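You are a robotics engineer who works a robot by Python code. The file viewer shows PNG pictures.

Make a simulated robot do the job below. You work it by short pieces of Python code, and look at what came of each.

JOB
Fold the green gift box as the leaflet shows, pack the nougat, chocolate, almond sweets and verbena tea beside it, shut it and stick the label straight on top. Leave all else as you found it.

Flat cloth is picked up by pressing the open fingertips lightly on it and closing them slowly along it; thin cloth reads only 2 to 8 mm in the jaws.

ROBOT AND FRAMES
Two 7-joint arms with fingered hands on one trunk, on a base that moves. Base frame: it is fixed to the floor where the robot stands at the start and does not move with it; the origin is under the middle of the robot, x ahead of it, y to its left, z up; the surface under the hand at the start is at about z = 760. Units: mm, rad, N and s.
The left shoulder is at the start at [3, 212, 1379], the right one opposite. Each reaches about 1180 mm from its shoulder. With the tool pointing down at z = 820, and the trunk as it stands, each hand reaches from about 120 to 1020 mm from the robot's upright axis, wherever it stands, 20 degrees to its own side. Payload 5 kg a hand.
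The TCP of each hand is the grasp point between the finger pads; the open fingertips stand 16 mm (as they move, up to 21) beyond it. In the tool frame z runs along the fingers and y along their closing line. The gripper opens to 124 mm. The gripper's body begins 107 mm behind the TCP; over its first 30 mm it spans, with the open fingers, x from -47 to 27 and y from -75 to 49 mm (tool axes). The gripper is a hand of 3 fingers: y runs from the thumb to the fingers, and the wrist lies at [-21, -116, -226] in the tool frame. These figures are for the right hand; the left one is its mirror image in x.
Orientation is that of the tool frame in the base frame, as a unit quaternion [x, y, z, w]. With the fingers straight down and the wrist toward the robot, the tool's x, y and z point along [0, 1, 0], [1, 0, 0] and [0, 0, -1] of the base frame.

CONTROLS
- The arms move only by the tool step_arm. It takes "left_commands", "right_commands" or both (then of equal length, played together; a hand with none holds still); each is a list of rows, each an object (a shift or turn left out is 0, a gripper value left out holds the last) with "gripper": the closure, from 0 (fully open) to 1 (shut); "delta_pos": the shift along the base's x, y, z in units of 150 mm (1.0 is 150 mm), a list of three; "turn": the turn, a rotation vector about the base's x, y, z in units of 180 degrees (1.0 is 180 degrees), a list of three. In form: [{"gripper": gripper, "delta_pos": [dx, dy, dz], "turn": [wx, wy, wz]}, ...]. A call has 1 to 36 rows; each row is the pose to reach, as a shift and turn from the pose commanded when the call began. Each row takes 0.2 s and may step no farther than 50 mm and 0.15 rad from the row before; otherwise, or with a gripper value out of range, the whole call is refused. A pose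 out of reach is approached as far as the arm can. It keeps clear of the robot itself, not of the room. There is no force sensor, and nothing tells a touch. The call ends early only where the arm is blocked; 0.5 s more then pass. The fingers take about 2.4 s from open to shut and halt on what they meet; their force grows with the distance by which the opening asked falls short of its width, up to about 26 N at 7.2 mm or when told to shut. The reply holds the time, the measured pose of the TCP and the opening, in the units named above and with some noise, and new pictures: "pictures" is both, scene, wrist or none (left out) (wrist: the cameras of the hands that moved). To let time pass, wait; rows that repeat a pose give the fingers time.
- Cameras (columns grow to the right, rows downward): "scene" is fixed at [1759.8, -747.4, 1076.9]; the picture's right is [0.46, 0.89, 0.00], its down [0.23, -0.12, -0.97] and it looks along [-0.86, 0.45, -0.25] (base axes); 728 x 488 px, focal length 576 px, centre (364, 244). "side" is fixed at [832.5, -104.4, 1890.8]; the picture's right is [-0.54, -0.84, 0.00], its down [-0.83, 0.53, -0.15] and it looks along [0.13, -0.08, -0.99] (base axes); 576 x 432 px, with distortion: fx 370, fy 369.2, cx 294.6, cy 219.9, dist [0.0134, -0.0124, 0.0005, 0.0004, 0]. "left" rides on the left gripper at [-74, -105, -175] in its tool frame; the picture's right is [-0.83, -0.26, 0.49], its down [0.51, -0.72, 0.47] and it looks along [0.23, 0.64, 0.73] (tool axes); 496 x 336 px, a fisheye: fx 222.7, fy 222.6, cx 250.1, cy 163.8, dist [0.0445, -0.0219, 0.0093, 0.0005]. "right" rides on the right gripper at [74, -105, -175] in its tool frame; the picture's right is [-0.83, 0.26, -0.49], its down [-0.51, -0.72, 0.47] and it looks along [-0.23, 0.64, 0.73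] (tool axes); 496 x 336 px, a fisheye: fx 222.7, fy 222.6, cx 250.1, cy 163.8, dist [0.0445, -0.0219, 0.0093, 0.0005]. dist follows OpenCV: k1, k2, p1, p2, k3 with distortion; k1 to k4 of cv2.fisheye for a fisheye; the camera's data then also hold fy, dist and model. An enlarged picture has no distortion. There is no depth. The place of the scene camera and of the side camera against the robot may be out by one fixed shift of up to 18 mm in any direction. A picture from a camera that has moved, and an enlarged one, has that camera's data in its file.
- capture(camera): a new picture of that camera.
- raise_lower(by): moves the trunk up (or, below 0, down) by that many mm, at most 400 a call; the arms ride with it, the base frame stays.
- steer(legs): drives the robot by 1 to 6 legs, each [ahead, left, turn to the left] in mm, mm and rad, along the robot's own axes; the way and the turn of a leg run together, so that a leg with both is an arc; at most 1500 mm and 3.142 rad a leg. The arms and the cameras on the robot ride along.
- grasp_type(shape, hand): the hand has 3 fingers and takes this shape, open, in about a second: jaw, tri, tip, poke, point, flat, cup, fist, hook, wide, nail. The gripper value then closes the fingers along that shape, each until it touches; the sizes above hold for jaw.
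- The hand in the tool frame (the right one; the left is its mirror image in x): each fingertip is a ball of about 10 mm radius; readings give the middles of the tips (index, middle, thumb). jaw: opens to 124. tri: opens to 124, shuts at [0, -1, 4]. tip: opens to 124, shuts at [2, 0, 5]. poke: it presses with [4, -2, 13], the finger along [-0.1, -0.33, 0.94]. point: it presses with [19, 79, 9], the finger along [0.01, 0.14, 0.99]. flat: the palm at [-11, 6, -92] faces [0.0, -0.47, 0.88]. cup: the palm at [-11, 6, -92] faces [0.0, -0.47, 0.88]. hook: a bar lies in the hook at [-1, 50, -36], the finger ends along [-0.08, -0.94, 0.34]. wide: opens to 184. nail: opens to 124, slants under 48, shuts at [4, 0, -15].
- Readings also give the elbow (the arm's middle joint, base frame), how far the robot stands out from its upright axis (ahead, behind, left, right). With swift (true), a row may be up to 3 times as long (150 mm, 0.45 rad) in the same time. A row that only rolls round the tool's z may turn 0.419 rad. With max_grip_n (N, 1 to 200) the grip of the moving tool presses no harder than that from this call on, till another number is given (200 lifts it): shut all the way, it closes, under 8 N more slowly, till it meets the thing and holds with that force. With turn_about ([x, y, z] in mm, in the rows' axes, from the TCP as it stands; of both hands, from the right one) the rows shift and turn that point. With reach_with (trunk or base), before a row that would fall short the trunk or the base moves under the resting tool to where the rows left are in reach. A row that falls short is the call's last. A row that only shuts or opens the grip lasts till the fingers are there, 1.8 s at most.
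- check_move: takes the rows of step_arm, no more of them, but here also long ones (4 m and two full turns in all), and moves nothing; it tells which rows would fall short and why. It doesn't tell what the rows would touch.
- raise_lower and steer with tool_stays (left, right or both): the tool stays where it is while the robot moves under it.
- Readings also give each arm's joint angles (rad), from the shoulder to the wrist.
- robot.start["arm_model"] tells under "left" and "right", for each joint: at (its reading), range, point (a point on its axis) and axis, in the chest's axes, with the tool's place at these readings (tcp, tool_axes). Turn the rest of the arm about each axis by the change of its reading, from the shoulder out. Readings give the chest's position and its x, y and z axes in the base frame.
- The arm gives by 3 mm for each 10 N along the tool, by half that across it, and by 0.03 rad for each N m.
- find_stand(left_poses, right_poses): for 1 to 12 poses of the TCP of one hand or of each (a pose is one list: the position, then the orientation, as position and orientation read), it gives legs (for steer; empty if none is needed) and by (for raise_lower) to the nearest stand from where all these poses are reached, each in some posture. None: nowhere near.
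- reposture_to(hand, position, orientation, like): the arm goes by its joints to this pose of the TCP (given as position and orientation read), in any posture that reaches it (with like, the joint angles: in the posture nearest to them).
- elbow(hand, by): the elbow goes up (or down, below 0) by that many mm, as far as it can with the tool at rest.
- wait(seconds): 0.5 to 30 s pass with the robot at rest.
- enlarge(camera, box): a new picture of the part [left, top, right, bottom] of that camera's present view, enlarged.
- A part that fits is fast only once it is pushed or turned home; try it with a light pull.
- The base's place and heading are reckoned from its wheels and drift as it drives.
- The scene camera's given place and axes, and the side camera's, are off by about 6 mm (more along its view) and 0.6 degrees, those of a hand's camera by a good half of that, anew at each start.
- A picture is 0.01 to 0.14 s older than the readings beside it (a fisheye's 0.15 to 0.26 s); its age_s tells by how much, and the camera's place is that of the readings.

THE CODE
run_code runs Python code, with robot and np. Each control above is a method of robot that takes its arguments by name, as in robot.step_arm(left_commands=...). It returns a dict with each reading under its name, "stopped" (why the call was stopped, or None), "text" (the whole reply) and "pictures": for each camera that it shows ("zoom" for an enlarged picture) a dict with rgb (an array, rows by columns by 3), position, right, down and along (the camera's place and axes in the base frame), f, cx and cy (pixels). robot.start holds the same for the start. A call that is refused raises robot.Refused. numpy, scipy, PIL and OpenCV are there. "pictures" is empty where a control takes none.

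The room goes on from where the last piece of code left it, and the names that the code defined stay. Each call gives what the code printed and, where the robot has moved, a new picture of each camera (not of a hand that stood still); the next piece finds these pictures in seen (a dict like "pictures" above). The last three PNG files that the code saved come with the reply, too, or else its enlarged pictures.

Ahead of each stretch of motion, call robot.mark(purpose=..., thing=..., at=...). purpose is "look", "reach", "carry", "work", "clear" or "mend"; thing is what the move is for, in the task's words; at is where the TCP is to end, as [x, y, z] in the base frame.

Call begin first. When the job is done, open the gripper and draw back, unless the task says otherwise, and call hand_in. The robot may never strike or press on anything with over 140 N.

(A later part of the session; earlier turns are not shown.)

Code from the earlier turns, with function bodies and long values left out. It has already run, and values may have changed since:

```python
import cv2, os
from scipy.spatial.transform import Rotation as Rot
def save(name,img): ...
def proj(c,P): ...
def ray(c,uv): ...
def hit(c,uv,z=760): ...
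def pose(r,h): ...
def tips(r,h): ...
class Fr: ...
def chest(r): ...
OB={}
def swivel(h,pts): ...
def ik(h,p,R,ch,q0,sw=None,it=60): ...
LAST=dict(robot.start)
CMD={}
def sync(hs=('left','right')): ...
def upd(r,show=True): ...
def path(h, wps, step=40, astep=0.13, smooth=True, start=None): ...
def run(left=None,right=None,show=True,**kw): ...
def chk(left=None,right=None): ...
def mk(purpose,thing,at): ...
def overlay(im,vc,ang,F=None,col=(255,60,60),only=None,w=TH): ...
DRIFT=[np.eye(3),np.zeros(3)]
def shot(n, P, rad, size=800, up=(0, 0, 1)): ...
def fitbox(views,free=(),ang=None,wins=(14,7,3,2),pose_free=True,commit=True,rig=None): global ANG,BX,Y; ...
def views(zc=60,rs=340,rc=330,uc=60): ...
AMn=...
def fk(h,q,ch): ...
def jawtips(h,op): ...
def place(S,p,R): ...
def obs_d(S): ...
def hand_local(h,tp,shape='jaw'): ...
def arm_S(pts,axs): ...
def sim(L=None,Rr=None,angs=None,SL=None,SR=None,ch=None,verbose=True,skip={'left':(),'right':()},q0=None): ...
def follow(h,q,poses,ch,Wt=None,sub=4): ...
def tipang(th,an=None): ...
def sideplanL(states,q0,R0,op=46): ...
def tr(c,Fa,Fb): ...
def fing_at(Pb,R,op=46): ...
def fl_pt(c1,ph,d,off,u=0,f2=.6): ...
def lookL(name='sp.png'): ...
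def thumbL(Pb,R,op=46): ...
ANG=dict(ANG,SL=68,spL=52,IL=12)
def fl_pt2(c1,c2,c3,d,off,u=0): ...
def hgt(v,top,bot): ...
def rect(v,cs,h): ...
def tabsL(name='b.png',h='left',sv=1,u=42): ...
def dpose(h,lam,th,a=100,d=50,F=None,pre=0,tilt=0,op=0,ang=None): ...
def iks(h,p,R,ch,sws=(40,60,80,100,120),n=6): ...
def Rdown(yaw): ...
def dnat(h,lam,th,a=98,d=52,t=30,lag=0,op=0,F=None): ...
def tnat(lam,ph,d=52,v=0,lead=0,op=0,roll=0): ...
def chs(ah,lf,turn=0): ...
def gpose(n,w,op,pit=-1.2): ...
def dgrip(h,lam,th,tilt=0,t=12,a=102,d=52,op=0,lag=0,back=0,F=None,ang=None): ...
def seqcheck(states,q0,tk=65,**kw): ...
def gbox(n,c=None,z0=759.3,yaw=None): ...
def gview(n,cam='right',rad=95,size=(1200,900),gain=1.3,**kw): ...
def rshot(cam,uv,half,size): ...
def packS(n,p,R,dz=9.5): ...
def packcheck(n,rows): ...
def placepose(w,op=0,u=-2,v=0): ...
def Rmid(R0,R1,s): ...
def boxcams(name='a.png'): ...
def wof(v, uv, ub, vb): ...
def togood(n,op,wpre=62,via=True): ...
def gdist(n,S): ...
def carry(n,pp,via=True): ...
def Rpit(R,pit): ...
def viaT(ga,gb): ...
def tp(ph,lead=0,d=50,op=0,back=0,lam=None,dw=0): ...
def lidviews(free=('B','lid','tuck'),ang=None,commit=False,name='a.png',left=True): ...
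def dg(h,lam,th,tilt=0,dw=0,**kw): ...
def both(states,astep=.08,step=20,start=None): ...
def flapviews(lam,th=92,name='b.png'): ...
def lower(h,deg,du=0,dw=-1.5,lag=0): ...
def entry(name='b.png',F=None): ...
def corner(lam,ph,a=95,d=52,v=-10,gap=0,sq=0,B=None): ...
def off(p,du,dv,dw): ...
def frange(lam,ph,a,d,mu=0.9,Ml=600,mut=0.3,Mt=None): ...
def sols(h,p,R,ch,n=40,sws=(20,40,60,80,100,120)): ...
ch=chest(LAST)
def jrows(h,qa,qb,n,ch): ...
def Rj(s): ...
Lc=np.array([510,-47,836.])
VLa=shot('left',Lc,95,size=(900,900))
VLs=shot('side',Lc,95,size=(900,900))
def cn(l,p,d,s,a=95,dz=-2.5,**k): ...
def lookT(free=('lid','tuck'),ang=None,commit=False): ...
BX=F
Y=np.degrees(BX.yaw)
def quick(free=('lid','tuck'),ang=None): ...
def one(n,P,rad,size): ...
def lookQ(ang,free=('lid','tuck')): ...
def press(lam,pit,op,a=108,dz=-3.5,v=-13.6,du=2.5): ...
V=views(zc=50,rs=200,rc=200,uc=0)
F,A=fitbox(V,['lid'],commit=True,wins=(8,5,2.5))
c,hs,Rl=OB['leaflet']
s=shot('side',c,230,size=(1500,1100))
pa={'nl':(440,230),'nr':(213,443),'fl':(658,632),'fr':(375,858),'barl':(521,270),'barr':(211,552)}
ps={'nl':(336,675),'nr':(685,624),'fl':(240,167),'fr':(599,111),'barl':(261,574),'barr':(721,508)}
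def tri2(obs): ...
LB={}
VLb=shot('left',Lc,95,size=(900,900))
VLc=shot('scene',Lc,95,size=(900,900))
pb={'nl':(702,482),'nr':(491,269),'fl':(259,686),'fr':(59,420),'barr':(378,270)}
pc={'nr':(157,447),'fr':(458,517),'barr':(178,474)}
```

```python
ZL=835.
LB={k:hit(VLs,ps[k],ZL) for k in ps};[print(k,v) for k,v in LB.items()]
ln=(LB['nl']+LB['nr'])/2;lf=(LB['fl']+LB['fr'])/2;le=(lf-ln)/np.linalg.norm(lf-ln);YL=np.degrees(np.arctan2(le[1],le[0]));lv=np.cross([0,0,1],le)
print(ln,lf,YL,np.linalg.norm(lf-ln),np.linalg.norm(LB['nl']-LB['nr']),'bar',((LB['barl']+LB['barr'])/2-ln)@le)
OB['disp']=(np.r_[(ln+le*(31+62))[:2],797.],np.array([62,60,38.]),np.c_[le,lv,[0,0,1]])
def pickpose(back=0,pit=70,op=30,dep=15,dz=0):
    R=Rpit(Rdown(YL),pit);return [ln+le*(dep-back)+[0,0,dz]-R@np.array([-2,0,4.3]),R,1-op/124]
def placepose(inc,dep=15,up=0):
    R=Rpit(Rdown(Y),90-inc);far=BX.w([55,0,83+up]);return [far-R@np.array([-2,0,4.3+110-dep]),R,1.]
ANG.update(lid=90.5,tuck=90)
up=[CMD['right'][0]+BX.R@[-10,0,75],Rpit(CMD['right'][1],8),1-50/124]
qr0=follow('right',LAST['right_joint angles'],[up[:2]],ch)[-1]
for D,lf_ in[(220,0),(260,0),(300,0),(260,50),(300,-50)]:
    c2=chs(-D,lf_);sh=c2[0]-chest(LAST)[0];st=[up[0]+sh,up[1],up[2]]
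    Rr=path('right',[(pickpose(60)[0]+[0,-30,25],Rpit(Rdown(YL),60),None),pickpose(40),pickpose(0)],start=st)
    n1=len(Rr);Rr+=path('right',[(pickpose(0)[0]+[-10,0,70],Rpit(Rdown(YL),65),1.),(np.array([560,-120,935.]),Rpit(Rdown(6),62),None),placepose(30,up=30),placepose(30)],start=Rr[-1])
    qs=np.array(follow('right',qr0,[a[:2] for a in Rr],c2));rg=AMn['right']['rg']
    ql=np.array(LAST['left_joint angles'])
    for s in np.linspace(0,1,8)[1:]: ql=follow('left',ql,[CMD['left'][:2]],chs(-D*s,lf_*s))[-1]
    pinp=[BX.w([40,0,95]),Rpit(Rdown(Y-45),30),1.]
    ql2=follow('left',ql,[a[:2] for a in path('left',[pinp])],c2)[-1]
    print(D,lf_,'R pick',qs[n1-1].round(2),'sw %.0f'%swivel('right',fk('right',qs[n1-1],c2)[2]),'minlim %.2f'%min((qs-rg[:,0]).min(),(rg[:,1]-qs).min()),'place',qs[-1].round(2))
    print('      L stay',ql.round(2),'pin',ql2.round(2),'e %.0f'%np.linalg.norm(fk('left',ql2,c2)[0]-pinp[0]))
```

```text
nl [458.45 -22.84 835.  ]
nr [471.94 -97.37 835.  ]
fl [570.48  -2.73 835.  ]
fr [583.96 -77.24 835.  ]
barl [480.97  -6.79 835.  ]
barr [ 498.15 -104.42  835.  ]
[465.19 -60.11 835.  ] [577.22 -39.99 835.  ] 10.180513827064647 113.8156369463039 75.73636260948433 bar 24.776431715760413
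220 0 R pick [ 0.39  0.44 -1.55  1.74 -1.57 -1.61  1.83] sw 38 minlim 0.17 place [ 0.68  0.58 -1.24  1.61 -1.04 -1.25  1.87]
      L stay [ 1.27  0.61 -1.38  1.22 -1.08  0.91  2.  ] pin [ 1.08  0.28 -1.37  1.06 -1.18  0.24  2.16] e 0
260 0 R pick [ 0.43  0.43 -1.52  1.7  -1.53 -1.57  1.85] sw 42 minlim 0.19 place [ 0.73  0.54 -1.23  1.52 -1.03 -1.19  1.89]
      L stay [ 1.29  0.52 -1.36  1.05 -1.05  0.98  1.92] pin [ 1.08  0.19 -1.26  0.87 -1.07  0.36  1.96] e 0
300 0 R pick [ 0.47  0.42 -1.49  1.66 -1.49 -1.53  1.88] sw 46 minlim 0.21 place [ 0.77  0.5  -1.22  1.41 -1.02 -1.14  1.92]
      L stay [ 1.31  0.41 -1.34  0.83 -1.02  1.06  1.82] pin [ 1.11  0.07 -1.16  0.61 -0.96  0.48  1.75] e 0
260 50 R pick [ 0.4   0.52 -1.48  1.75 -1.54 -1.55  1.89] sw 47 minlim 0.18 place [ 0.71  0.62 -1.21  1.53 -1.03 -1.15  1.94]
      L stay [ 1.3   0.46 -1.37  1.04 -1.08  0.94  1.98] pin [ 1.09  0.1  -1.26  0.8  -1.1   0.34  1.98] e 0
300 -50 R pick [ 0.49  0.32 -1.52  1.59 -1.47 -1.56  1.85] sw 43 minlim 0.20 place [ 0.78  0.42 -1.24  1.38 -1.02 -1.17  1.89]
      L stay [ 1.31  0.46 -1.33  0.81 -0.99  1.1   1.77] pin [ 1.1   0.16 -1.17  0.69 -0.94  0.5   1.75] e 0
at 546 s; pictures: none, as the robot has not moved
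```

```python
def P7(c): return [float(a) for a in c[0]]+[float(a) for a in Rot.from_matrix(c[1]).as_quat()]
pinp=[BX.w([40,0,92]),Rpit(Rdown(Y-40),35),1.]
for rp,lp in[([pickpose(35),pickpose(0)],None),([pickpose(35),pickpose(0),placepose(30)],[pinp])]:
    kw=dict(right_poses=[P7(c) for c in rp])
    if lp: kw['left_poses']=[P7(c) for c in lp]
    print(robot.find_stand(**kw)['text'])
for D in(280,320,350):
    c2=chs(-D,0);x,y,hd=LAST['robot x, y, heading'];o=np.array([x-D*np.cos(hd),y-D*np.sin(hd),0]);Rz=Rot.from_euler('z',hd).as_matrix()
    q,e=ik('right',*pickpose(35)[:2],c2,[0.47,0.42,-1.49,1.66,-1.49,-1.53,1.88],sw=45);pts,axs=fk('right',q,c2)[2:]
    print(D,(np.c_[(arm_S(pts,axs)[6:,:3]-o)@Rz,arm_S(pts,axs)[6:,3]]).round().tolist())
    for yw,pt in[(-40,35),(-30,40),(-45,30)]:
        q,e=ik('left',pinp[0],Rpit(Rdown(Y+yw),pt),c2,[1.11,0.07,-1.16,0.61,-0.96,0.48,1.75],sw=80);print('    L',yw,pt,q.round(2),round(e))
```

```text
legs: [[-75.0, 75.0, 0.0]]
by: -100.0
legs: [[-75.0, 75.0, 0.0]]
by: -100.0
280 [[175.0, -317.0, 924.0, 48.0], [186.0, -255.0, 889.0, 48.0], [189.0, -206.0, 874.0, 55.0], [192.0, -168.0, 863.0, 68.0], [195.0, -135.0, 854.0, 76.0], [197.0, -101.0, 844.0, 78.0], [199.0, -67.0, 834.0, 72.0], [202.0, -24.0, 822.0, 52.0], [201.0, 39.0, 825.0, 48.0], [212.0, 27.0, 785.0, 48.0], [259.0, 30.0, 821.0, 38.0]]
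    L -40 35 [ 1.16  0.19 -1.51  0.82 -0.13  0.22  1.26] 0
    L -30 40 [ 1.12  0.22 -1.54  0.94  1.49  0.17 -0.32] 0
    L -45 30 [ 1.19  0.15 -1.5   0.75 -0.53  0.34  1.63] 0
320 [[178.0, -313.0, 921.0, 48.0], [196.0, -251.0, 886.0, 48.0], [205.0, -204.0, 873.0, 55.0], [211.0, -166.0, 862.0, 68.0], [217.0, -133.0, 852.0, 76.0], [223.0, -100.0, 843.0, 78.0], [229.0, -66.0, 833.0, 72.0], [236.0, -24.0, 821.0, 52.0], [241.0, 40.0, 825.0, 48.0], [252.0, 26.0, 785.0, 48.0], [299.0, 30.0, 821.0, 38.0]]
    L -40 35 [ 1.19  0.06 -1.5   0.54 -0.13  0.37  1.26] 0
    L -30 40 [ 1.15  0.12 -1.52  0.72  0.82  0.2   0.38] 0
    L -45 30 [ 1.22 -0.02 -1.49  0.36 -0.37  0.53  1.46] 0
350 [[184.0, -308.0, 920.0, 48.0], [206.0, -248.0, 885.0, 48.0], [218.0, -201.0, 871.0, 55.0], [227.0, -163.0, 861.0, 68.0], [235.0, -130.0, 851.0, 76.0], [244.0, -98.0, 842.0, 78.0], [252.0, -65.0, 833.0, 72.0], [262.0, -23.0, 821.0, 52.0], [271.0, 40.0, 825.0, 48.0], [282.0, 26.0, 785.0, 48.0], [329.0, 30.0, 821.0, 38.0]]
    L -40 35 [ 1.31 -0.09 -2.34  0.24  1.21  0.64  1.07] 117
    L -30 40 [ 1.17  0.01 -1.52  0.46  0.44  0.3   0.77] 0
    L -45 30 [ 1.23 -0.12 -1.4   0.16 -0.42  0.61  1.41] 19
at 549 s; pictures: scene, side
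```

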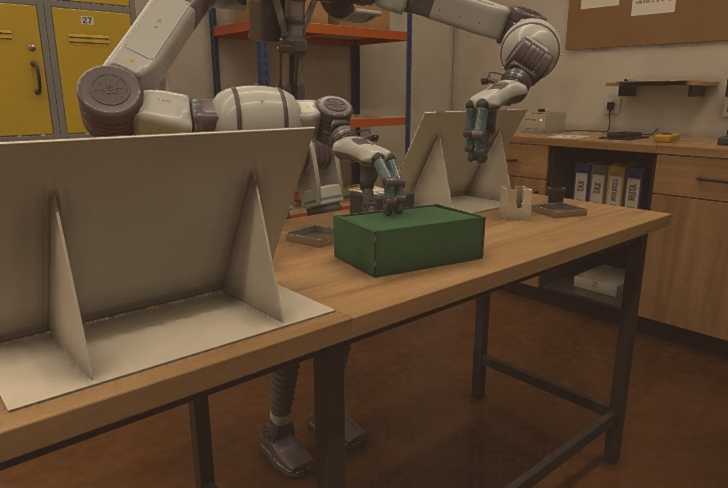

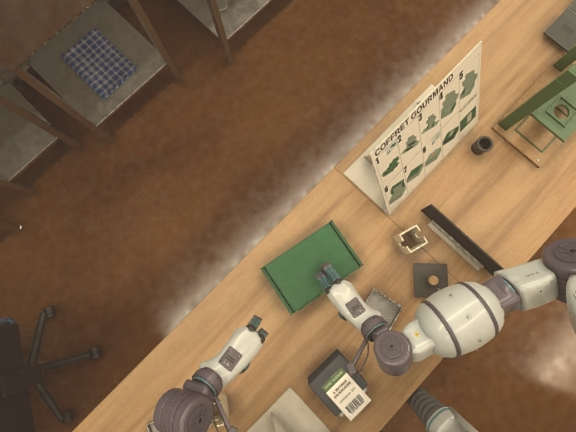

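```python
c=CMD['right']
up=[c[0]+BX.R@[-25,0,75],Rpit(c[1],18),1-34/124]
Rr=path('right',[(c[0]+BX.R@[-1,0,18],None,None),(c[0]+BX.R@[-8,0,50],Rpit(c[1],6),1-56/124),up],step=25)
q=sim(None,Rr)
mk('clear','lid',up[0])
r=run(right=Rr)
V=views(zc=50,rs=200,rc=200,uc=0);F,A=fitbox(V,['lid'],commit=True,wins=(8,5,2.5))
print(BX.O,Y)
save('a.png',np.clip(V[1]['rgb']*1.5,0,255).astype(np.uint8))
```

```text
left obs (116, 0, 46, 'lstand') box (116, 0, 0, 'SL') ikerr 0.0 lim 0.60 |q6|min 0.62 sw end 90 q [ 1.23  0.94 -1.53  1.91 -1.35  0.62  2.38]
right obs (87, 0, 16, 'tray') box (21, 0, 8, 'lid') ikerr 0.0 lim 0.19 |q6|min 1.50 sw end 57 q [ 0.39  0.82 -1.27  2.32 -0.82 -1.58  1.55]
between 166 at 1 of 5
left jaw tcp(box) [-60.65 210.31 183.8 ] err [-0.66 -0.71 -1.2 ] [ 0.32 -0.25  0.01] open 0.0 sw 90 (114, 'lstand')
    tips(tool) [[-8.8, 5.3, 5.4], [16.6, 2.7, 3.3], [1.2, -6.6, 3.8]] box [[-66.7, 201.2, 179.8], [-44.0, 213.1, 180.8], [-61.6, 215.9, 178.6]] q [1.23, 0.944, -1.532, 1.915, -1.356, 0.618, 2.386]
right jaw tcp(box) [-99.27 -13.48 155.5 ] err [ 0.88 -0.24  0.41] [0.05 0.31 0.26] open 38.7 sw 57 (127, 'disp')
    tips(tool) [[7.8, 28.1, 5.7], [-14.9, 26.6, 4.5], [-0.7, -31.2, 3.5]] box [[-73.5, -5.9, 168.2], [-75.6, -28.6, 168.2], [-121.8, -14.0, 133.7]] q [0.396, 0.82, -1.271, 2.327, -0.81, -1.578, 1.552]
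Traceback (most recent call last):
  File "code293", line 7, in <module>
    V=views(zc=50,rs=200,rc=200,uc=0);F,A=fitbox(V,['lid'],commit=True,wins=(8,5,2.5))
                                          ~~~~~~^^^^^^^^^^^^^^^^^^^^^^^^^^^^^^^^^^^^^^
  File "code42", line 45, in fitbox
    F=frame_of(x,F0);T=boxT(A(x));M=[]
  File "code42", line 22, in frame_of
    F=Fr(F0.w([x[0],x[1],0]),F0.yaw+np.radians(x[2]));return F
  File "code12", line 11, in __init__
    def __init__(s,O,yaw): s.O=np.array(O,float);s.yaw=yaw;s.R=Rz(yaw)
                                                               ~~^^^^^
TypeError: 'numpy.ndarray' object is not callable
at 559 s; pictures: scene, right, side, 4307_zoom.png, 4308_zoom.png, 4309_zoom.png
```

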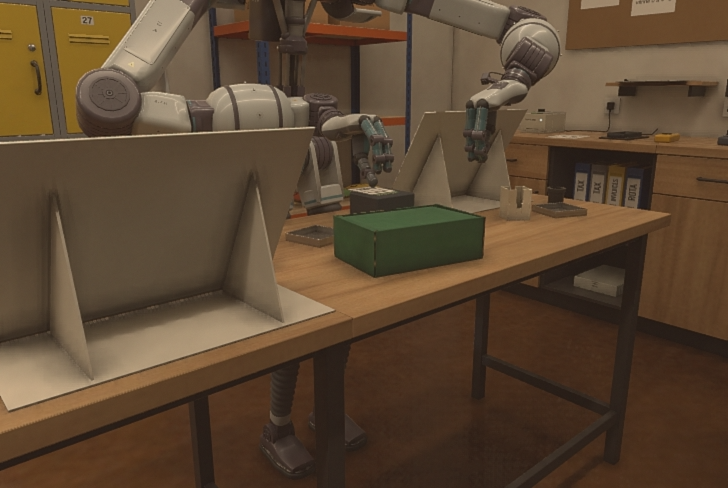

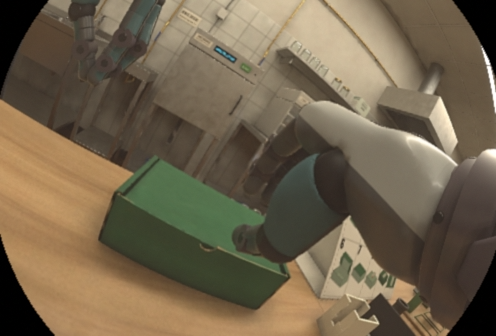

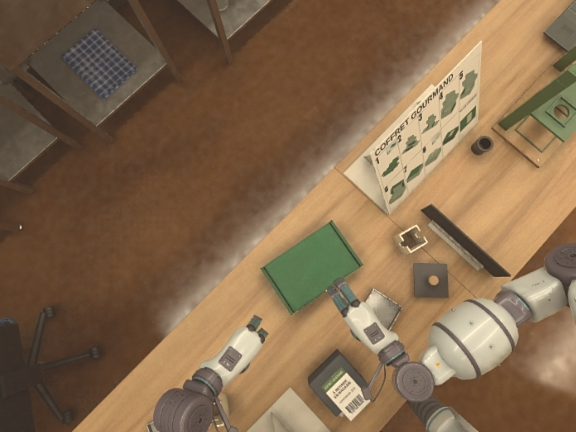

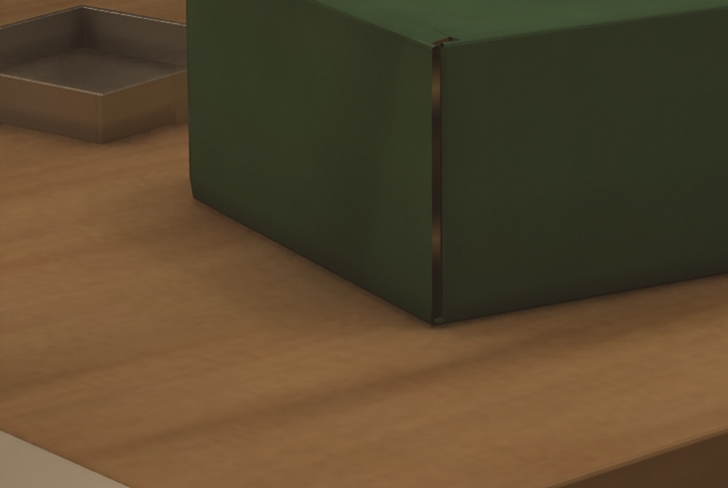

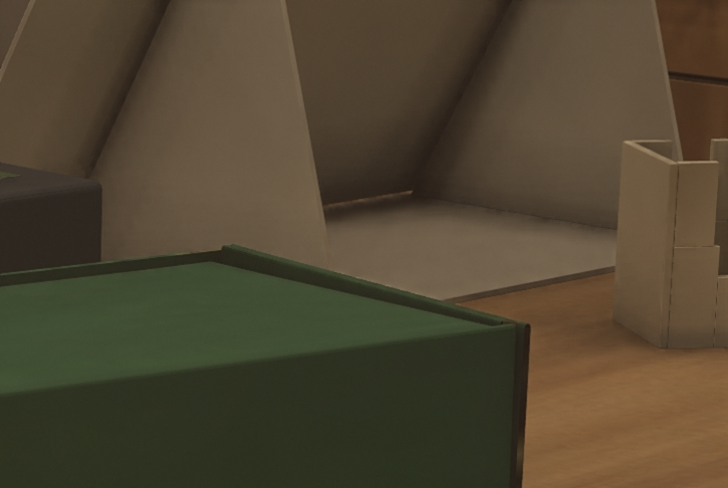

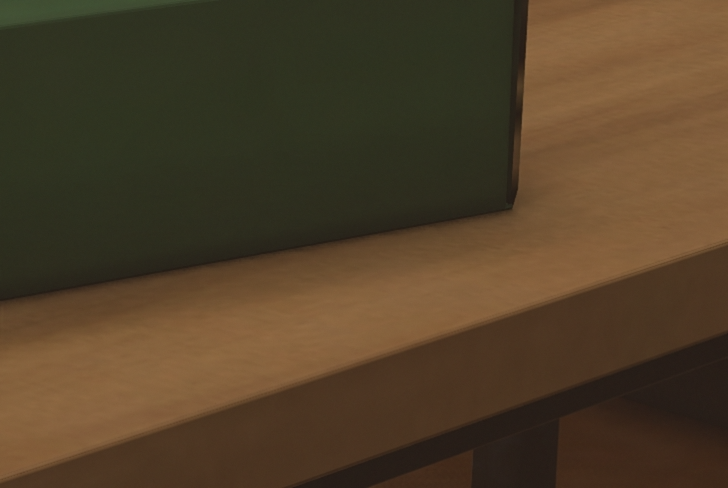

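```python
def Rz(a): return Rot.from_euler('z',a).as_matrix()
import types
used={}
for k,f in list(globals().items()):
    if isinstance(f,types.FunctionType) and f.__globals__ is globals():
        def names_(co):
            import dis
            s_={i.argval for i in dis.get_instructions(co) if i.opname=='LOAD_GLOBAL'}
            for cc in co.co_consts:
                if isinstance(cc,types.CodeType): s_|=names_(cc)
            return s_
        for n_ in names_(f.__code__): used.setdefault(n_,[]).append(k)
print({n_:v[:4] for n_,v in used.items() if n_ in('up','c','le','ln','lf','lv','hs','s','ps','pa','pb','pc','one','press','T','J','S','names','rg','st','W','x','y','o','Js','wp','cn','a','b','e','q','r','Rl','Rp','Rq','Rg','pin','pick','sols','quick','Hg','LB','Lc','kw','rng','ch','qs','pd','tb','sh','D')})
F,A=fitbox(V,['lid'],commit=True,wins=(8,5,2.5))
print(BX.O,Y)
save('a.png',np.clip(V[1]['rgb']*1.5,0,255).astype(np.uint8))
save('b.png',overlay(np.clip(V[0]['rgb']*1.3,0,255).astype(np.uint8),V[0],A,F,only=['lid'],w=0))
```

```text
{'st': ['chest_at'], 'ch': ['tryp', 'stage2', 'tab', 'earsweep'], 'J': ['mid_pose'], 'rng': ['sols'], 'Js': ['Rj'], 'one': ['lookQ'], 'le': ['pickpose'], 'ln': ['pickpose']}
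fit [-0.01 -0.03 -0.01] {'lid': 90.6} med res 1.18 {'F': 39, 'B': 40, 'lid': 79, 'eBL': 5, 'eFL': 5, 'SL': 55, 'spL': 42, 'eBR': 5, 'eFR': 11, 'SR': 37, 'spR': 25, 'IR': 5, 'base': 1, 'tuck': 3, 'IL': 20}
[ 852.24 -154.92  759.3 ] 1.6270769857596319
at 559 s; pictures: a.png, b.png
```

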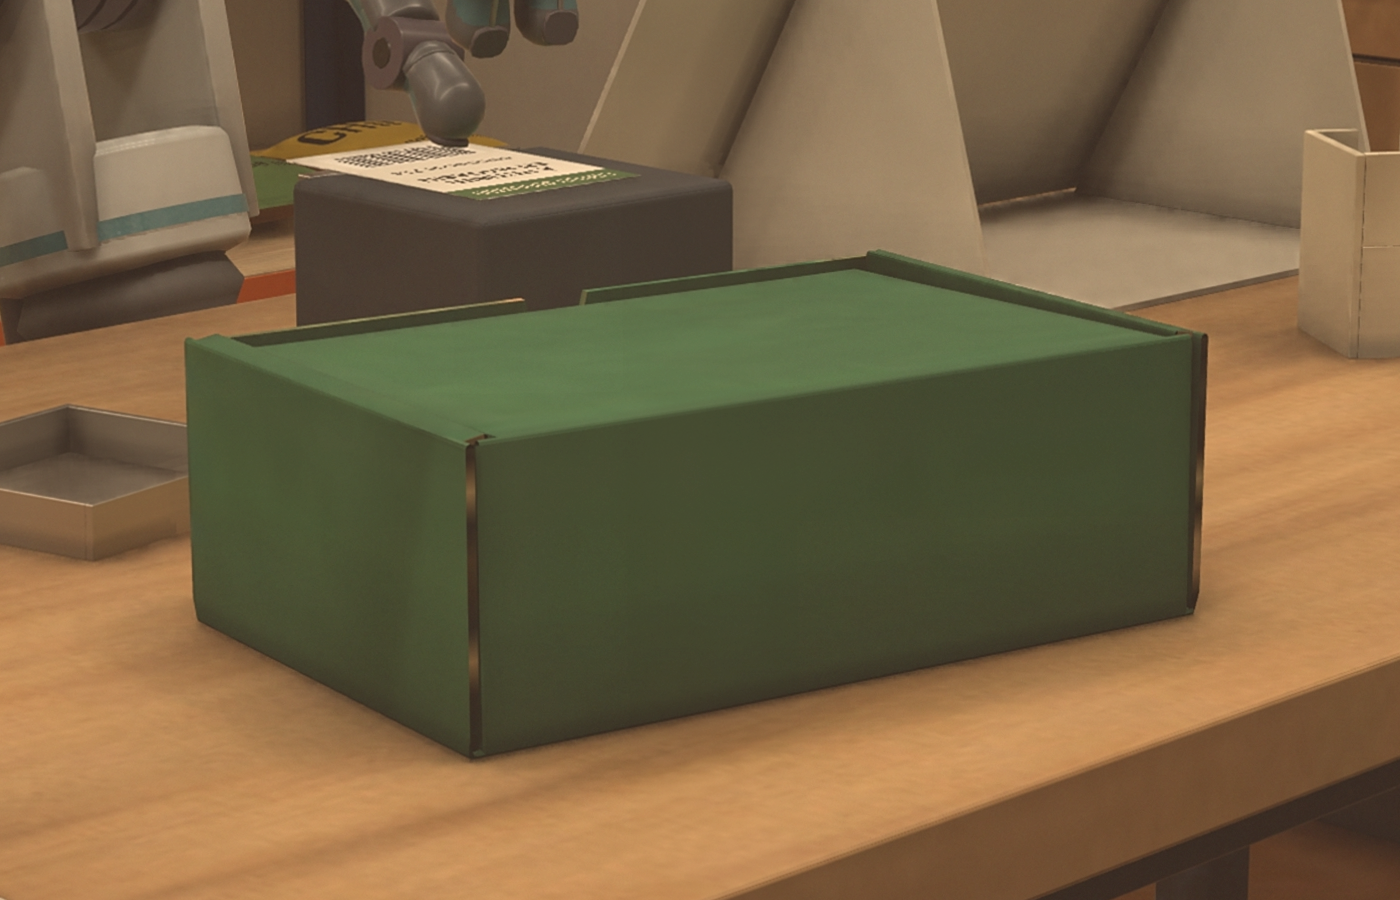

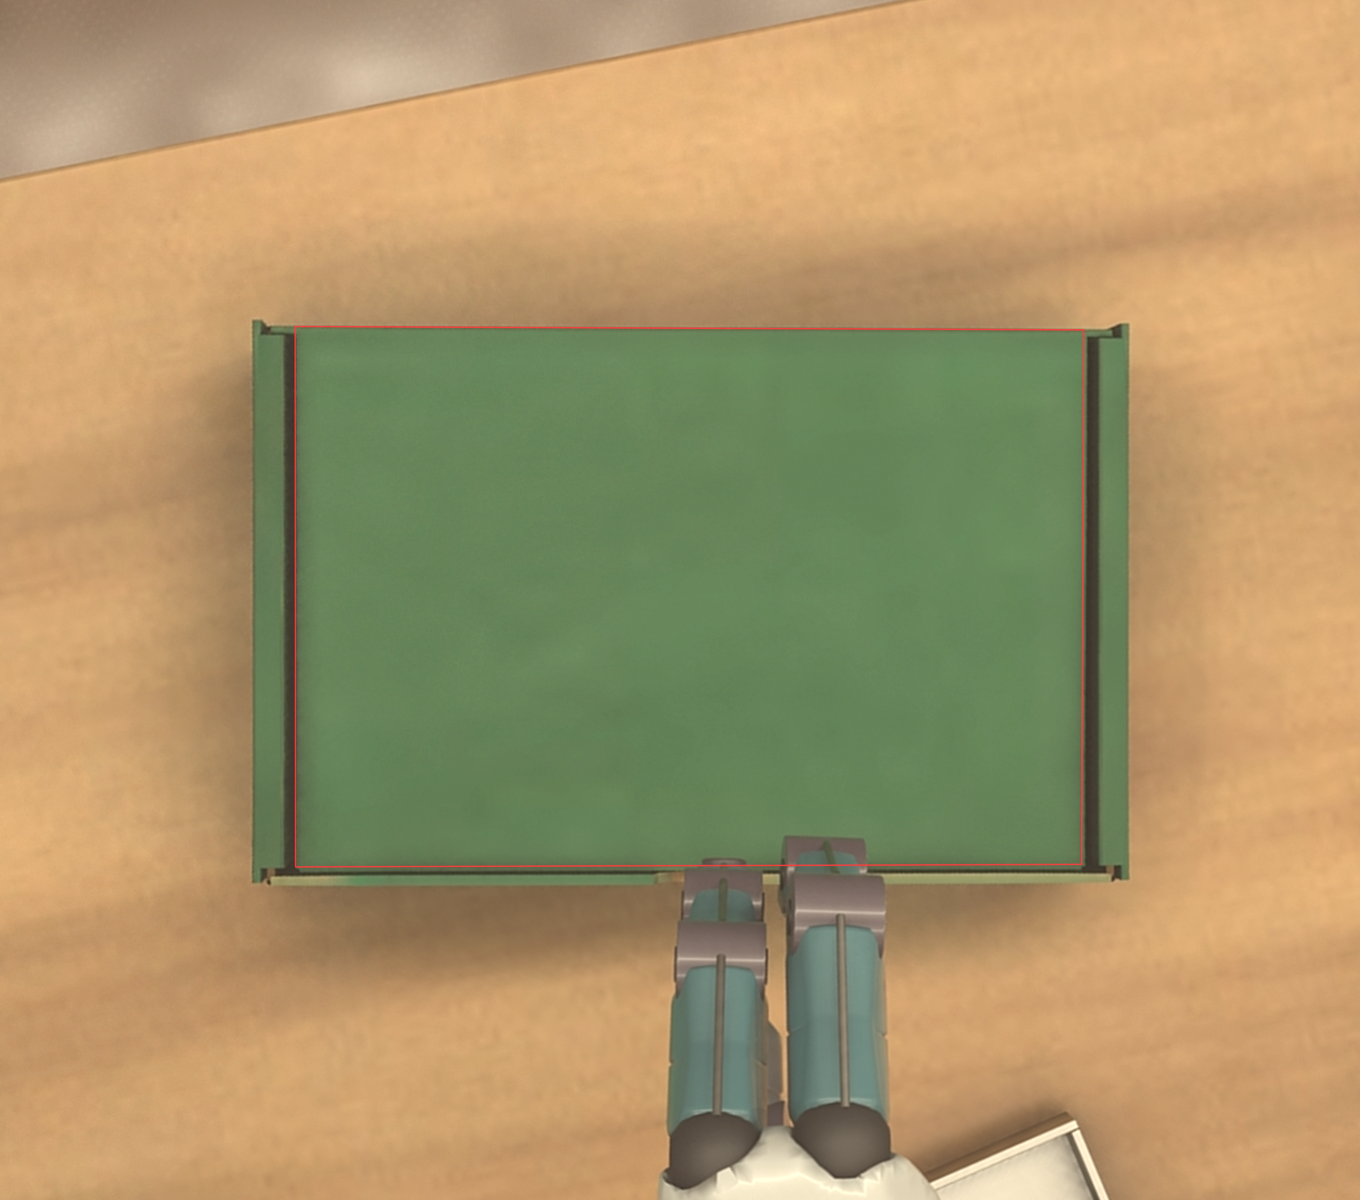

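```python
pre={h:pose(LAST,h) for h in('left','right')}
PRE={(h,n):shot(n,pre[h][0]+pre[h][1]@[0,20,-50],90,size=(800,800)) for h in pre for n in('side','scene')}
c2=chs(-305,0);sh=c2[0]-chest(LAST)[0]
# clearance on the way
ql=np.array(LAST['left_joint angles']);best=(1e9,)
for s_ in np.linspace(0,1,9):
    cc=chs(-305*s_,0);ql=follow('left',ql,[CMD['left'][:2]],cc)[-1];pts,axs=fk('left',ql,cc)[2:]
    p_,R_,pr,ar=fk('right',LAST['right_joint angles'],cc)
    for nm,Sx in(('L',arm_S(pts,axs)),('R',np.vstack([place(hand_local('right',jawtips('right',34)),p_,R_),arm_S(pr,ar)]))):
        od=obs_d(Sx);j=np.unravel_index(np.argmin(od),od.shape);best=min(best,(round(od[j]),nm,s_,int(j[1]),list(OB)[j[0]]))
print(best)
mk('reach','label',pickpose()[0])
r=robot.steer(legs=[[-305,0,0]],tool_stays='left');upd(r,False);print(r['text'])
```

```text
(77, 'L', np.float64(1.0), 10, 'lstand')
time: 574.1
left_position: [785.0, 57.2, 943.1]
left_orientation: [0.974, 0.196, 0.012, 0.109]
left_opening: 0.0
left_shape: jaw
left_fingertips: [[-8.8, 5.3, 5.4], [16.6, 2.7, 3.3], [1.2, -6.6, 3.8]]
left_joint angles: [1.314, 0.396, -1.325, 0.794, -1.026, 1.072, 1.812]
left_elbow: [309.7, 240.5, 1224.8]
right_position: [456.6, -241.8, 914.9]
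right_orientation: [0.662, 0.677, 0.231, 0.225]
right_opening: 36.3
right_shape: jaw
right_fingertips: [[7.2, 26.0, 4.3], [-14.9, 26.6, 4.5], [-0.6, -27.1, 3.0]]
right_joint angles: [0.396, 0.82, -1.271, 2.327, -0.808, -1.578, 1.552]
right_elbow: [224.5, -707.6, 1042.0]
trunk travel left (down, up): [-564.0, -1.0]
robot x, y, heading: [-17.7, -216.1, 0.251]
stands out: [896.0, 260.0, 449.0, 623.0]
chest position: [-33.8, -219.9, 1382.9]
chest axes: [[0.9641, 0.24, -0.1132], [-0.2416, 0.9704, -0.0001], [0.1098, 0.0275, 0.9936]]
at 574 s; pictures: scene, right, side, 4320_zoom.png, 4321_zoom.png, 4322_zoom.png
```

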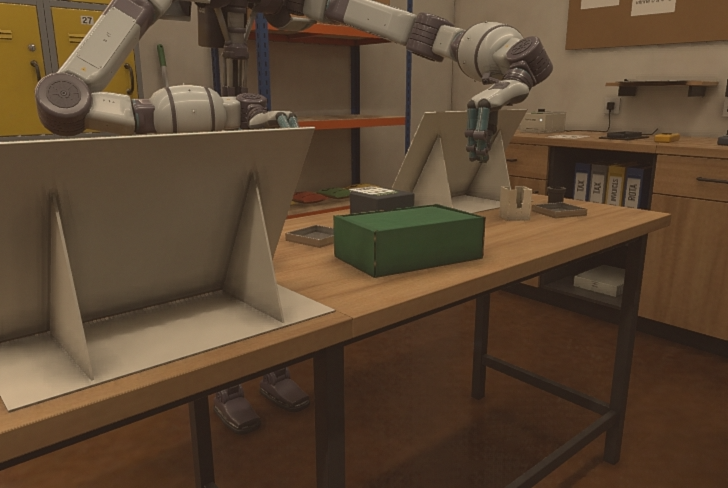

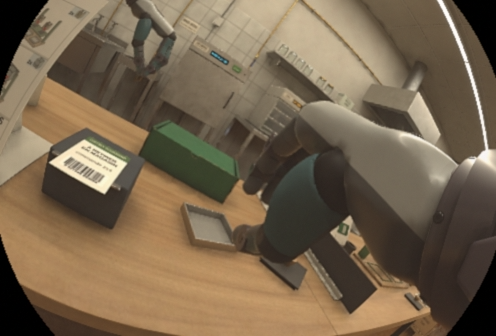

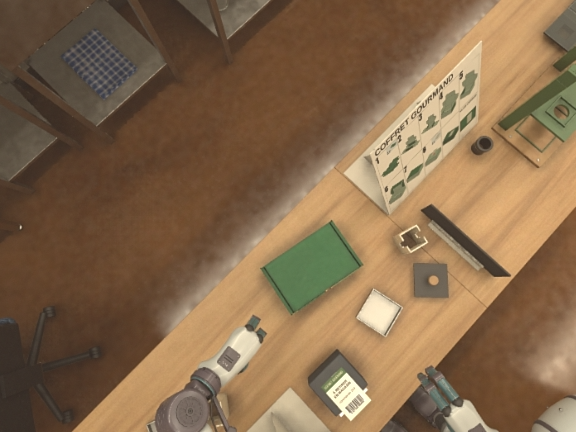

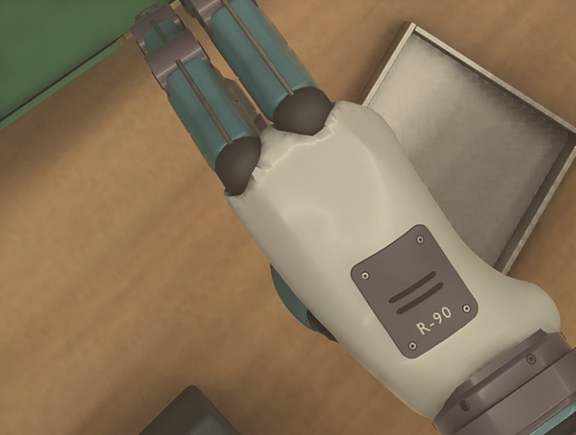

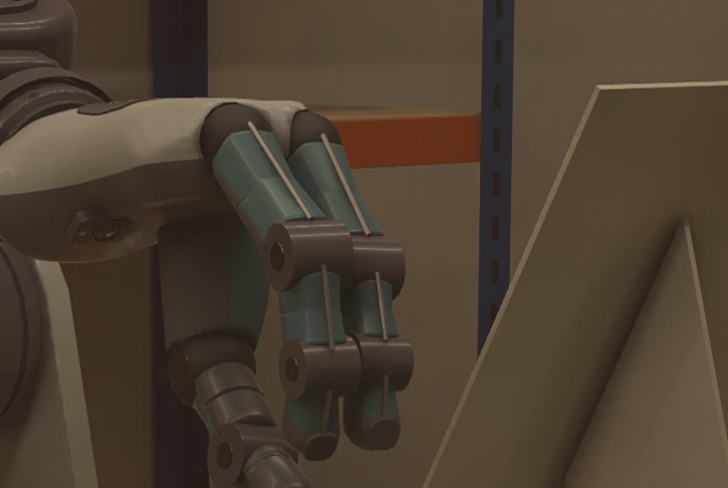

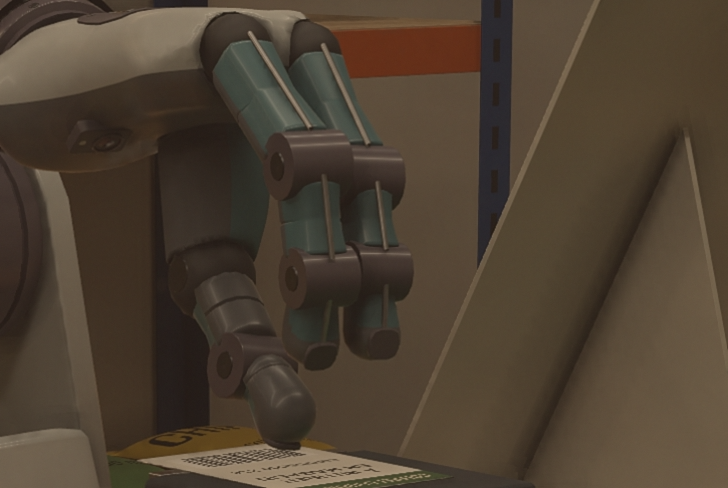

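```python
sync()
post={h:pose(LAST,h) for h in('left','right')}
def ortho(v,p,R,cen,half=45,res=0.25):
    # horizontal patch about the tool point cen, axes tied to the hand's yaw
    P0=p+R@np.array(cen,float);ex=R[:,0]*[1,1,0];ex/=np.linalg.norm(ex);ey=np.cross([0,0,-1],ex)
    g=np.arange(-half,half,res);X,Yg=np.meshgrid(g,g);P=P0+X.reshape(-1,1)*(-ex)+Yg.reshape(-1,1)*(-ey)
    uv=proj(v,P).astype(np.float32).reshape(len(g),len(g),2)
    return cv2.remap(v['rgb'],uv[...,0],uv[...,1],cv2.INTER_LINEAR),ex,ey,P0
ims=[];DR={}
for h,cen in(('left',(0,62,-60)),('right',(0,68,-55))):
    v2=shot('side',post[h][0]+post[h][1]@[0,20,-50],90,size=(800,800))
    a,ex,ey,P0=ortho(PRE[(h,'side')],*pre[h],cen);b,ex,ey,P0=ortho(v2,*post[h],cen)
    ims.append(np.hstack([a,b]))
    ga,gb=[cv2.cvtColor(i,cv2.COLOR_RGB2GRAY).astype(np.float32) for i in(a,b)]
    m=cv2.matchTemplate(gb,ga[80:280,90:270],cv2.TM_CCOEFF_NORMED);_,mx,_,loc=cv2.minMaxLoc(m)
    d=(loc[0]-90)*.25*(-ex)+(loc[1]-80)*.25*(-ey);DR[h]=(P0,d);print(h,round(mx,2),P0,'seen minus read',d)
save('a.png',cv2.resize(np.clip(np.vstack(ims)*1.3,0,255).astype(np.uint8),None,fx=1.6,fy=1.6))
VRa=shot('right',Lc,95,size=(900,900));b=np.clip(VRa['rgb']*1.2,0,255).astype(np.uint8)
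for k in LB: cv2.circle(b,tuple(int(x) for x in proj(VRa,LB[k][None])[0]),4,(255,0,0),-1)
save('b.png',b)
```

```text
left 0.99 [ 804.56   13.91 1015.12] seen minus read [ 1.96 -0.81  0.  ]
right 0.4 [ 476.89 -241.44  999.97] seen minus read [8.48 0.94 0.  ]
at 584 s; pictures: a.png, b.png
```

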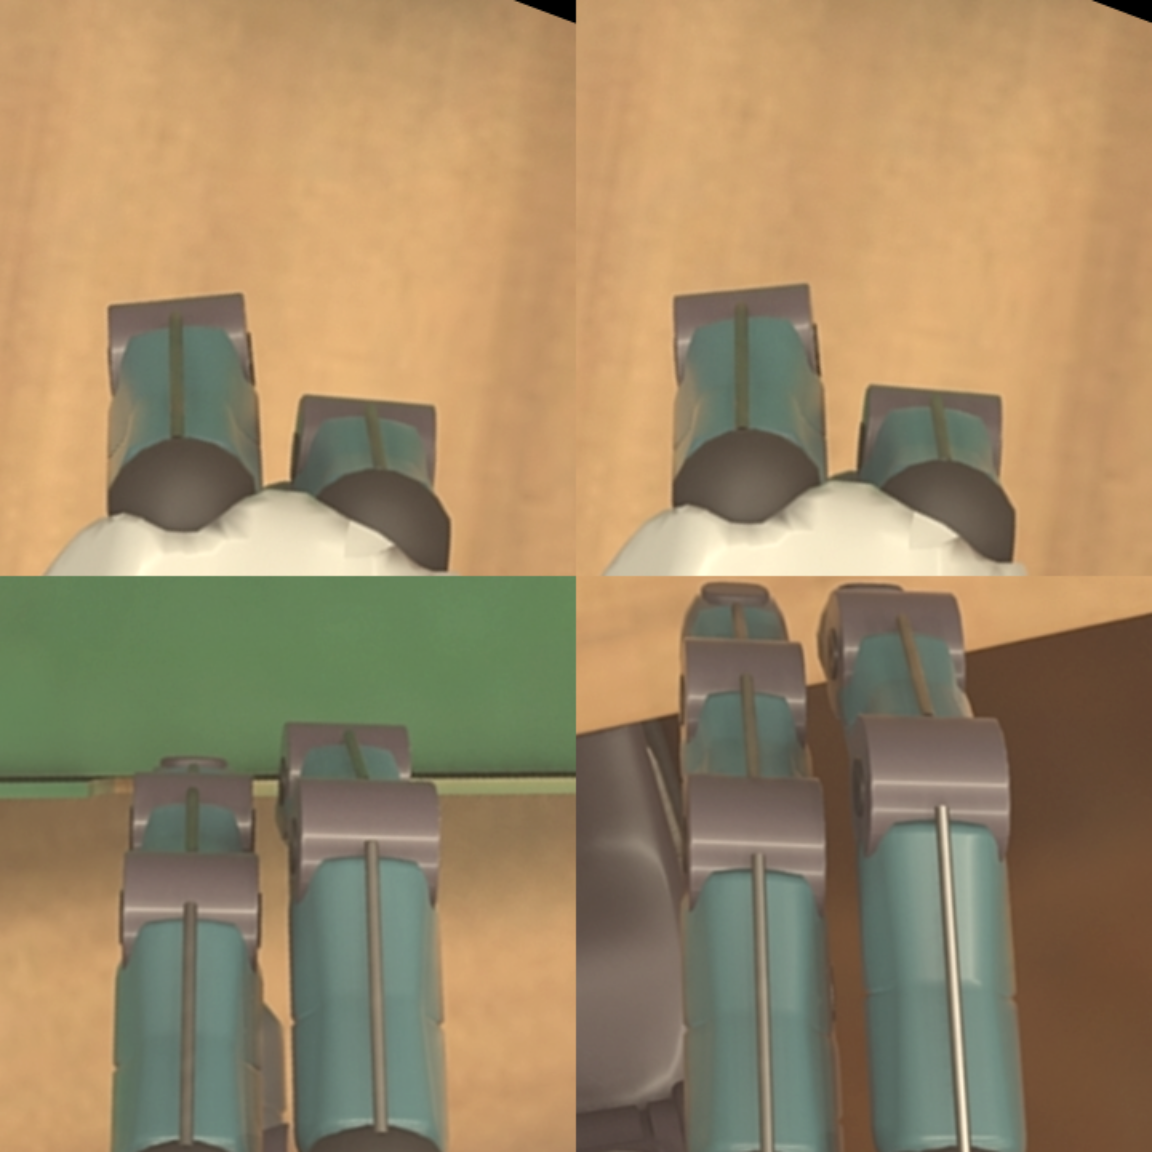

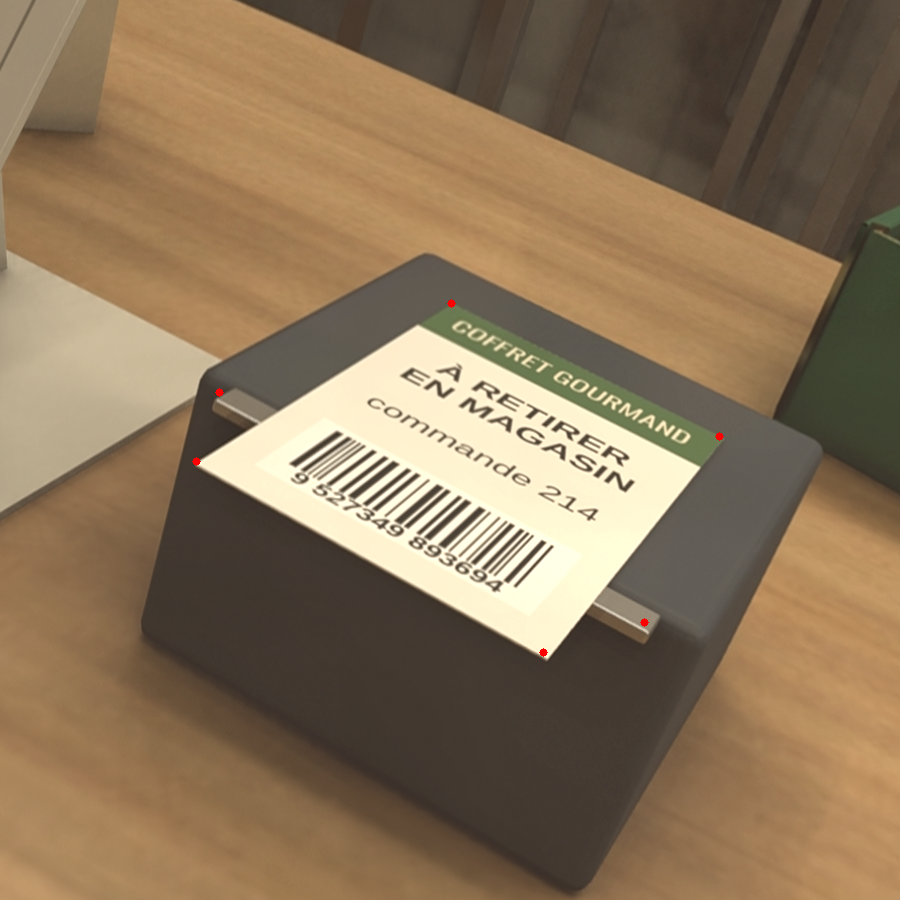

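```python
dd=np.array([-2,0.8,0]);DRIFT[1]=DRIFT[1]+dd;BX=Fr(BX.O+dd,BX.yaw);ln=ln+dd;lf=lf+dd;LB={k:v+dd for k,v in LB.items()}
OB['disp']=(np.r_[(ln+le*(32+62))[:2],797.],np.array([62,60,38.]),np.c_[le,lv,[0,0,1]])
OB['label']=((ln+lf)/2,np.array([57,38,.2]),np.c_[le,lv,[0,0,1]])
PIT=72
pp_=pickpose(32,PIT,op=30,dz=1)
Rr=path('right',[(np.array([428,-165,875.]),Rpit(Rdown(6),56),None),(pp_[0]+[-8,-22,5],Rpit(Rdown(9.5),69),None),pp_],step=35)
print(len(Rr));q=sim(None,Rr);chk(right=Rr+[pickpose(0,PIT,dz=1)])
for dep in(13,15,17):
    c=pickpose(0,PIT,op=30,dep=dep,dz=1)
    for op in(30,2):
        S=place(hand_local('right',jawtips('right',op)),c[0],c[1]);Sl=np.c_[(S[:,:3]-ln)@np.c_[le,lv,[0,0,1]],S[:,3]];print(dep,op,Sl[[0,8,16,17,18,19]].round(1).tolist())
```

```text
6
left obs (76, 0, 46, 'lstand') box (116, 0, 0, 'SL') ikerr 0.0 lim 0.76 |q6|min 1.07 sw end 77 q [ 1.31  0.4  -1.32  0.79 -1.03  1.07  1.81]
right obs (16, 5, 0, 'label') box (303, 5, 8, 'F') ikerr 0.0 lim 0.27 |q6|min 1.55 sw end 43 q [ 0.43  0.41 -1.5   1.66 -1.56 -1.56  1.87]
between 331 at 5 of 6
check: every row is in reach
right fingertips at the last pose, as now bent (base frame): [[485.0, -45.0, 863.0], [490.0, -68.0, 863.0], [469.0, -56.0, 813.0]]
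13 30 [[20.8, 10.0, 24.2, 10.0], [21.4, -14.0, 24.6, 10.0], [4.0, 2.0, -22.4, 10.5], [-8.3, 2.9, -24.3, 10.0], [-20.7, 3.8, -26.2, 13.0], [-40.5, 6.1, -24.1, 12.0]]
13 2 [[16.4, 10.0, 10.9, 10.0], [17.1, -14.0, 11.2, 10.0], [8.4, 2.0, -9.1, 10.5], [-4.0, 2.9, -10.6, 10.0], [-16.4, 3.8, -12.1, 13.0], [-36.4, 6.1, -11.3, 12.0]]
15 30 [[22.8, 10.0, 24.2, 10.0], [23.4, -14.0, 24.6, 10.0], [6.0, 2.0, -22.4, 10.5], [-6.3, 2.9, -24.3, 10.0], [-18.7, 3.8, -26.2, 13.0], [-38.5, 6.1, -24.1, 12.0]]
15 2 [[18.4, 10.0, 10.9, 10.0], [19.1, -14.0, 11.2, 10.0], [10.4, 2.0, -9.1, 10.5], [-2.0, 2.9, -10.6, 10.0], [-14.4, 3.8, -12.1, 13.0], [-34.4, 6.1, -11.3, 12.0]]
17 30 [[24.8, 10.0, 24.2, 10.0], [25.4, -14.0, 24.6, 10.0], [8.0, 2.0, -22.4, 10.5], [-4.3, 2.9, -24.3, 10.0], [-16.7, 3.8, -26.2, 13.0], [-36.5, 6.1, -24.1, 12.0]]
17 2 [[20.4, 10.0, 10.9, 10.0], [21.1, -14.0, 11.2, 10.0], [12.4, 2.0, -9.1, 10.5], [-0.0, 2.9, -10.6, 10.0], [-12.4, 3.8, -12.1, 13.0], [-32.4, 6.1, -11.3, 12.0]]
at 587 s; pictures: scene, side
```

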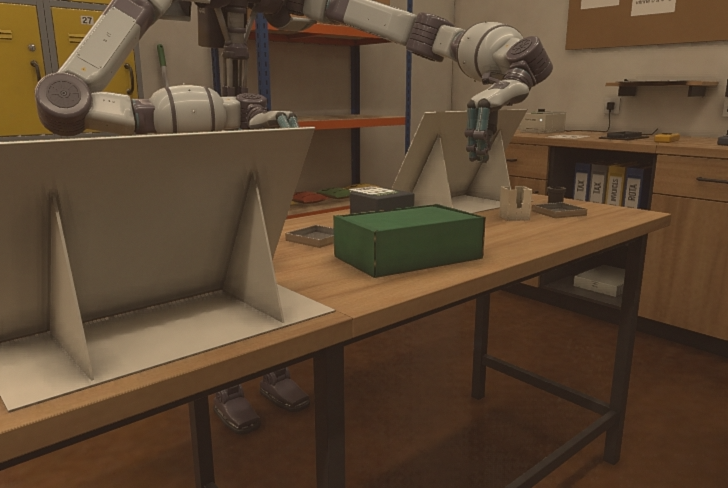

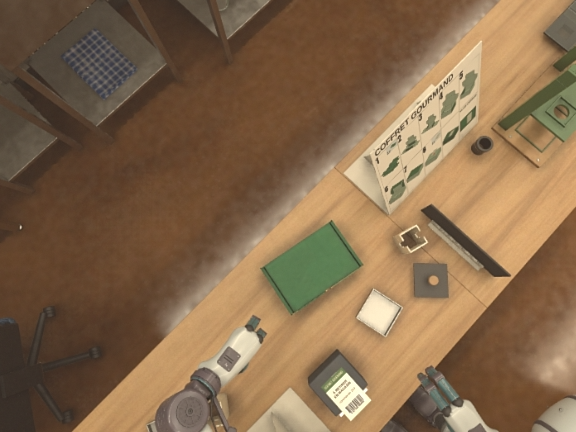

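```python
r=run(right=Rr)
VRb=shot('right',ln+le*20,70,size=(900,900));b=np.clip(VRb['rgb']*1.1,0,255).astype(np.uint8)
for k in LB: cv2.circle(b,tuple(int(x) for x in proj(VRb,LB[k][None])[0]),4,(255,0,0),-1)
def tipcirc(b,v,h):
    for t in tips(LAST,h): cv2.circle(b,tuple(int(x) for x in proj(v,t[None])[0]),int(10*v['f']/np.linalg.norm(t-v['position'])),(255,255,0),1)
    return b
tipcirc(b,VRb,'right')
v=shot('scene',ln,70,size=(900,900));b2=tipcirc(np.clip(v['rgb']*1.6,0,255).astype(np.uint8),v,'right')
for k in LB: cv2.circle(b2,tuple(int(x) for x in proj(v,LB[k][None])[0]),4,(255,0,0),-1)
save('a.png',np.hstack([b,b2]))
v=shot('side',ln,70,size=(900,900));b2=tipcirc(np.clip(v['rgb']*1.2,0,255).astype(np.uint8),v,'right')
for k in LB: cv2.circle(b2,tuple(int(x) for x in proj(v,LB[k][None])[0]),4,(255,0,0),-1)
save('b.png',b2)
print((tips(LAST,'right')-ln)@np.c_[le,lv,[0,0,1]])
```

```text
left jaw tcp(box) [-57.76 211.34 185.2 ] err [ 1.45 -1.74  1.4 ] [0. 0. 0.] open 0.0 sw 77 (76, 'lstand')
    tips(tool) [[-8.8, 5.3, 5.4], [16.6, 2.7, 3.3], [1.2, -6.6, 3.8]] box [[-63.8, 202.2, 181.3], [-41.1, 214.1, 182.2], [-58.7, 217.0, 180.0]] q [1.312, 0.394, -1.325, 0.792, -1.026, 1.072, 1.81]
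right jaw tcp(box) [-402.36  106.99   79.  ] err [2.98 2.38 0.97] [-0.04  0.01 -0.18] open 28.3 sw 43 (94, 'label')
    tips(tool) [[8.3, 20.3, 3.5], [-14.7, 22.7, 4.1], [1.2, -17.7, 2.2]] box [[-394.1, 116.6, 97.2], [-389.4, 94.0, 99.3], [-405.9, 107.7, 61.5]] q [0.428, 0.41, -1.489, 1.66, -1.56, -1.557, 1.868]
[[ -8.15  12.19  21.52]
 [ -6.91 -10.81  23.63]
 [-21.16   5.11 -14.21]]
at 596 s; pictures: scene, right, side, a.png, b.png
```

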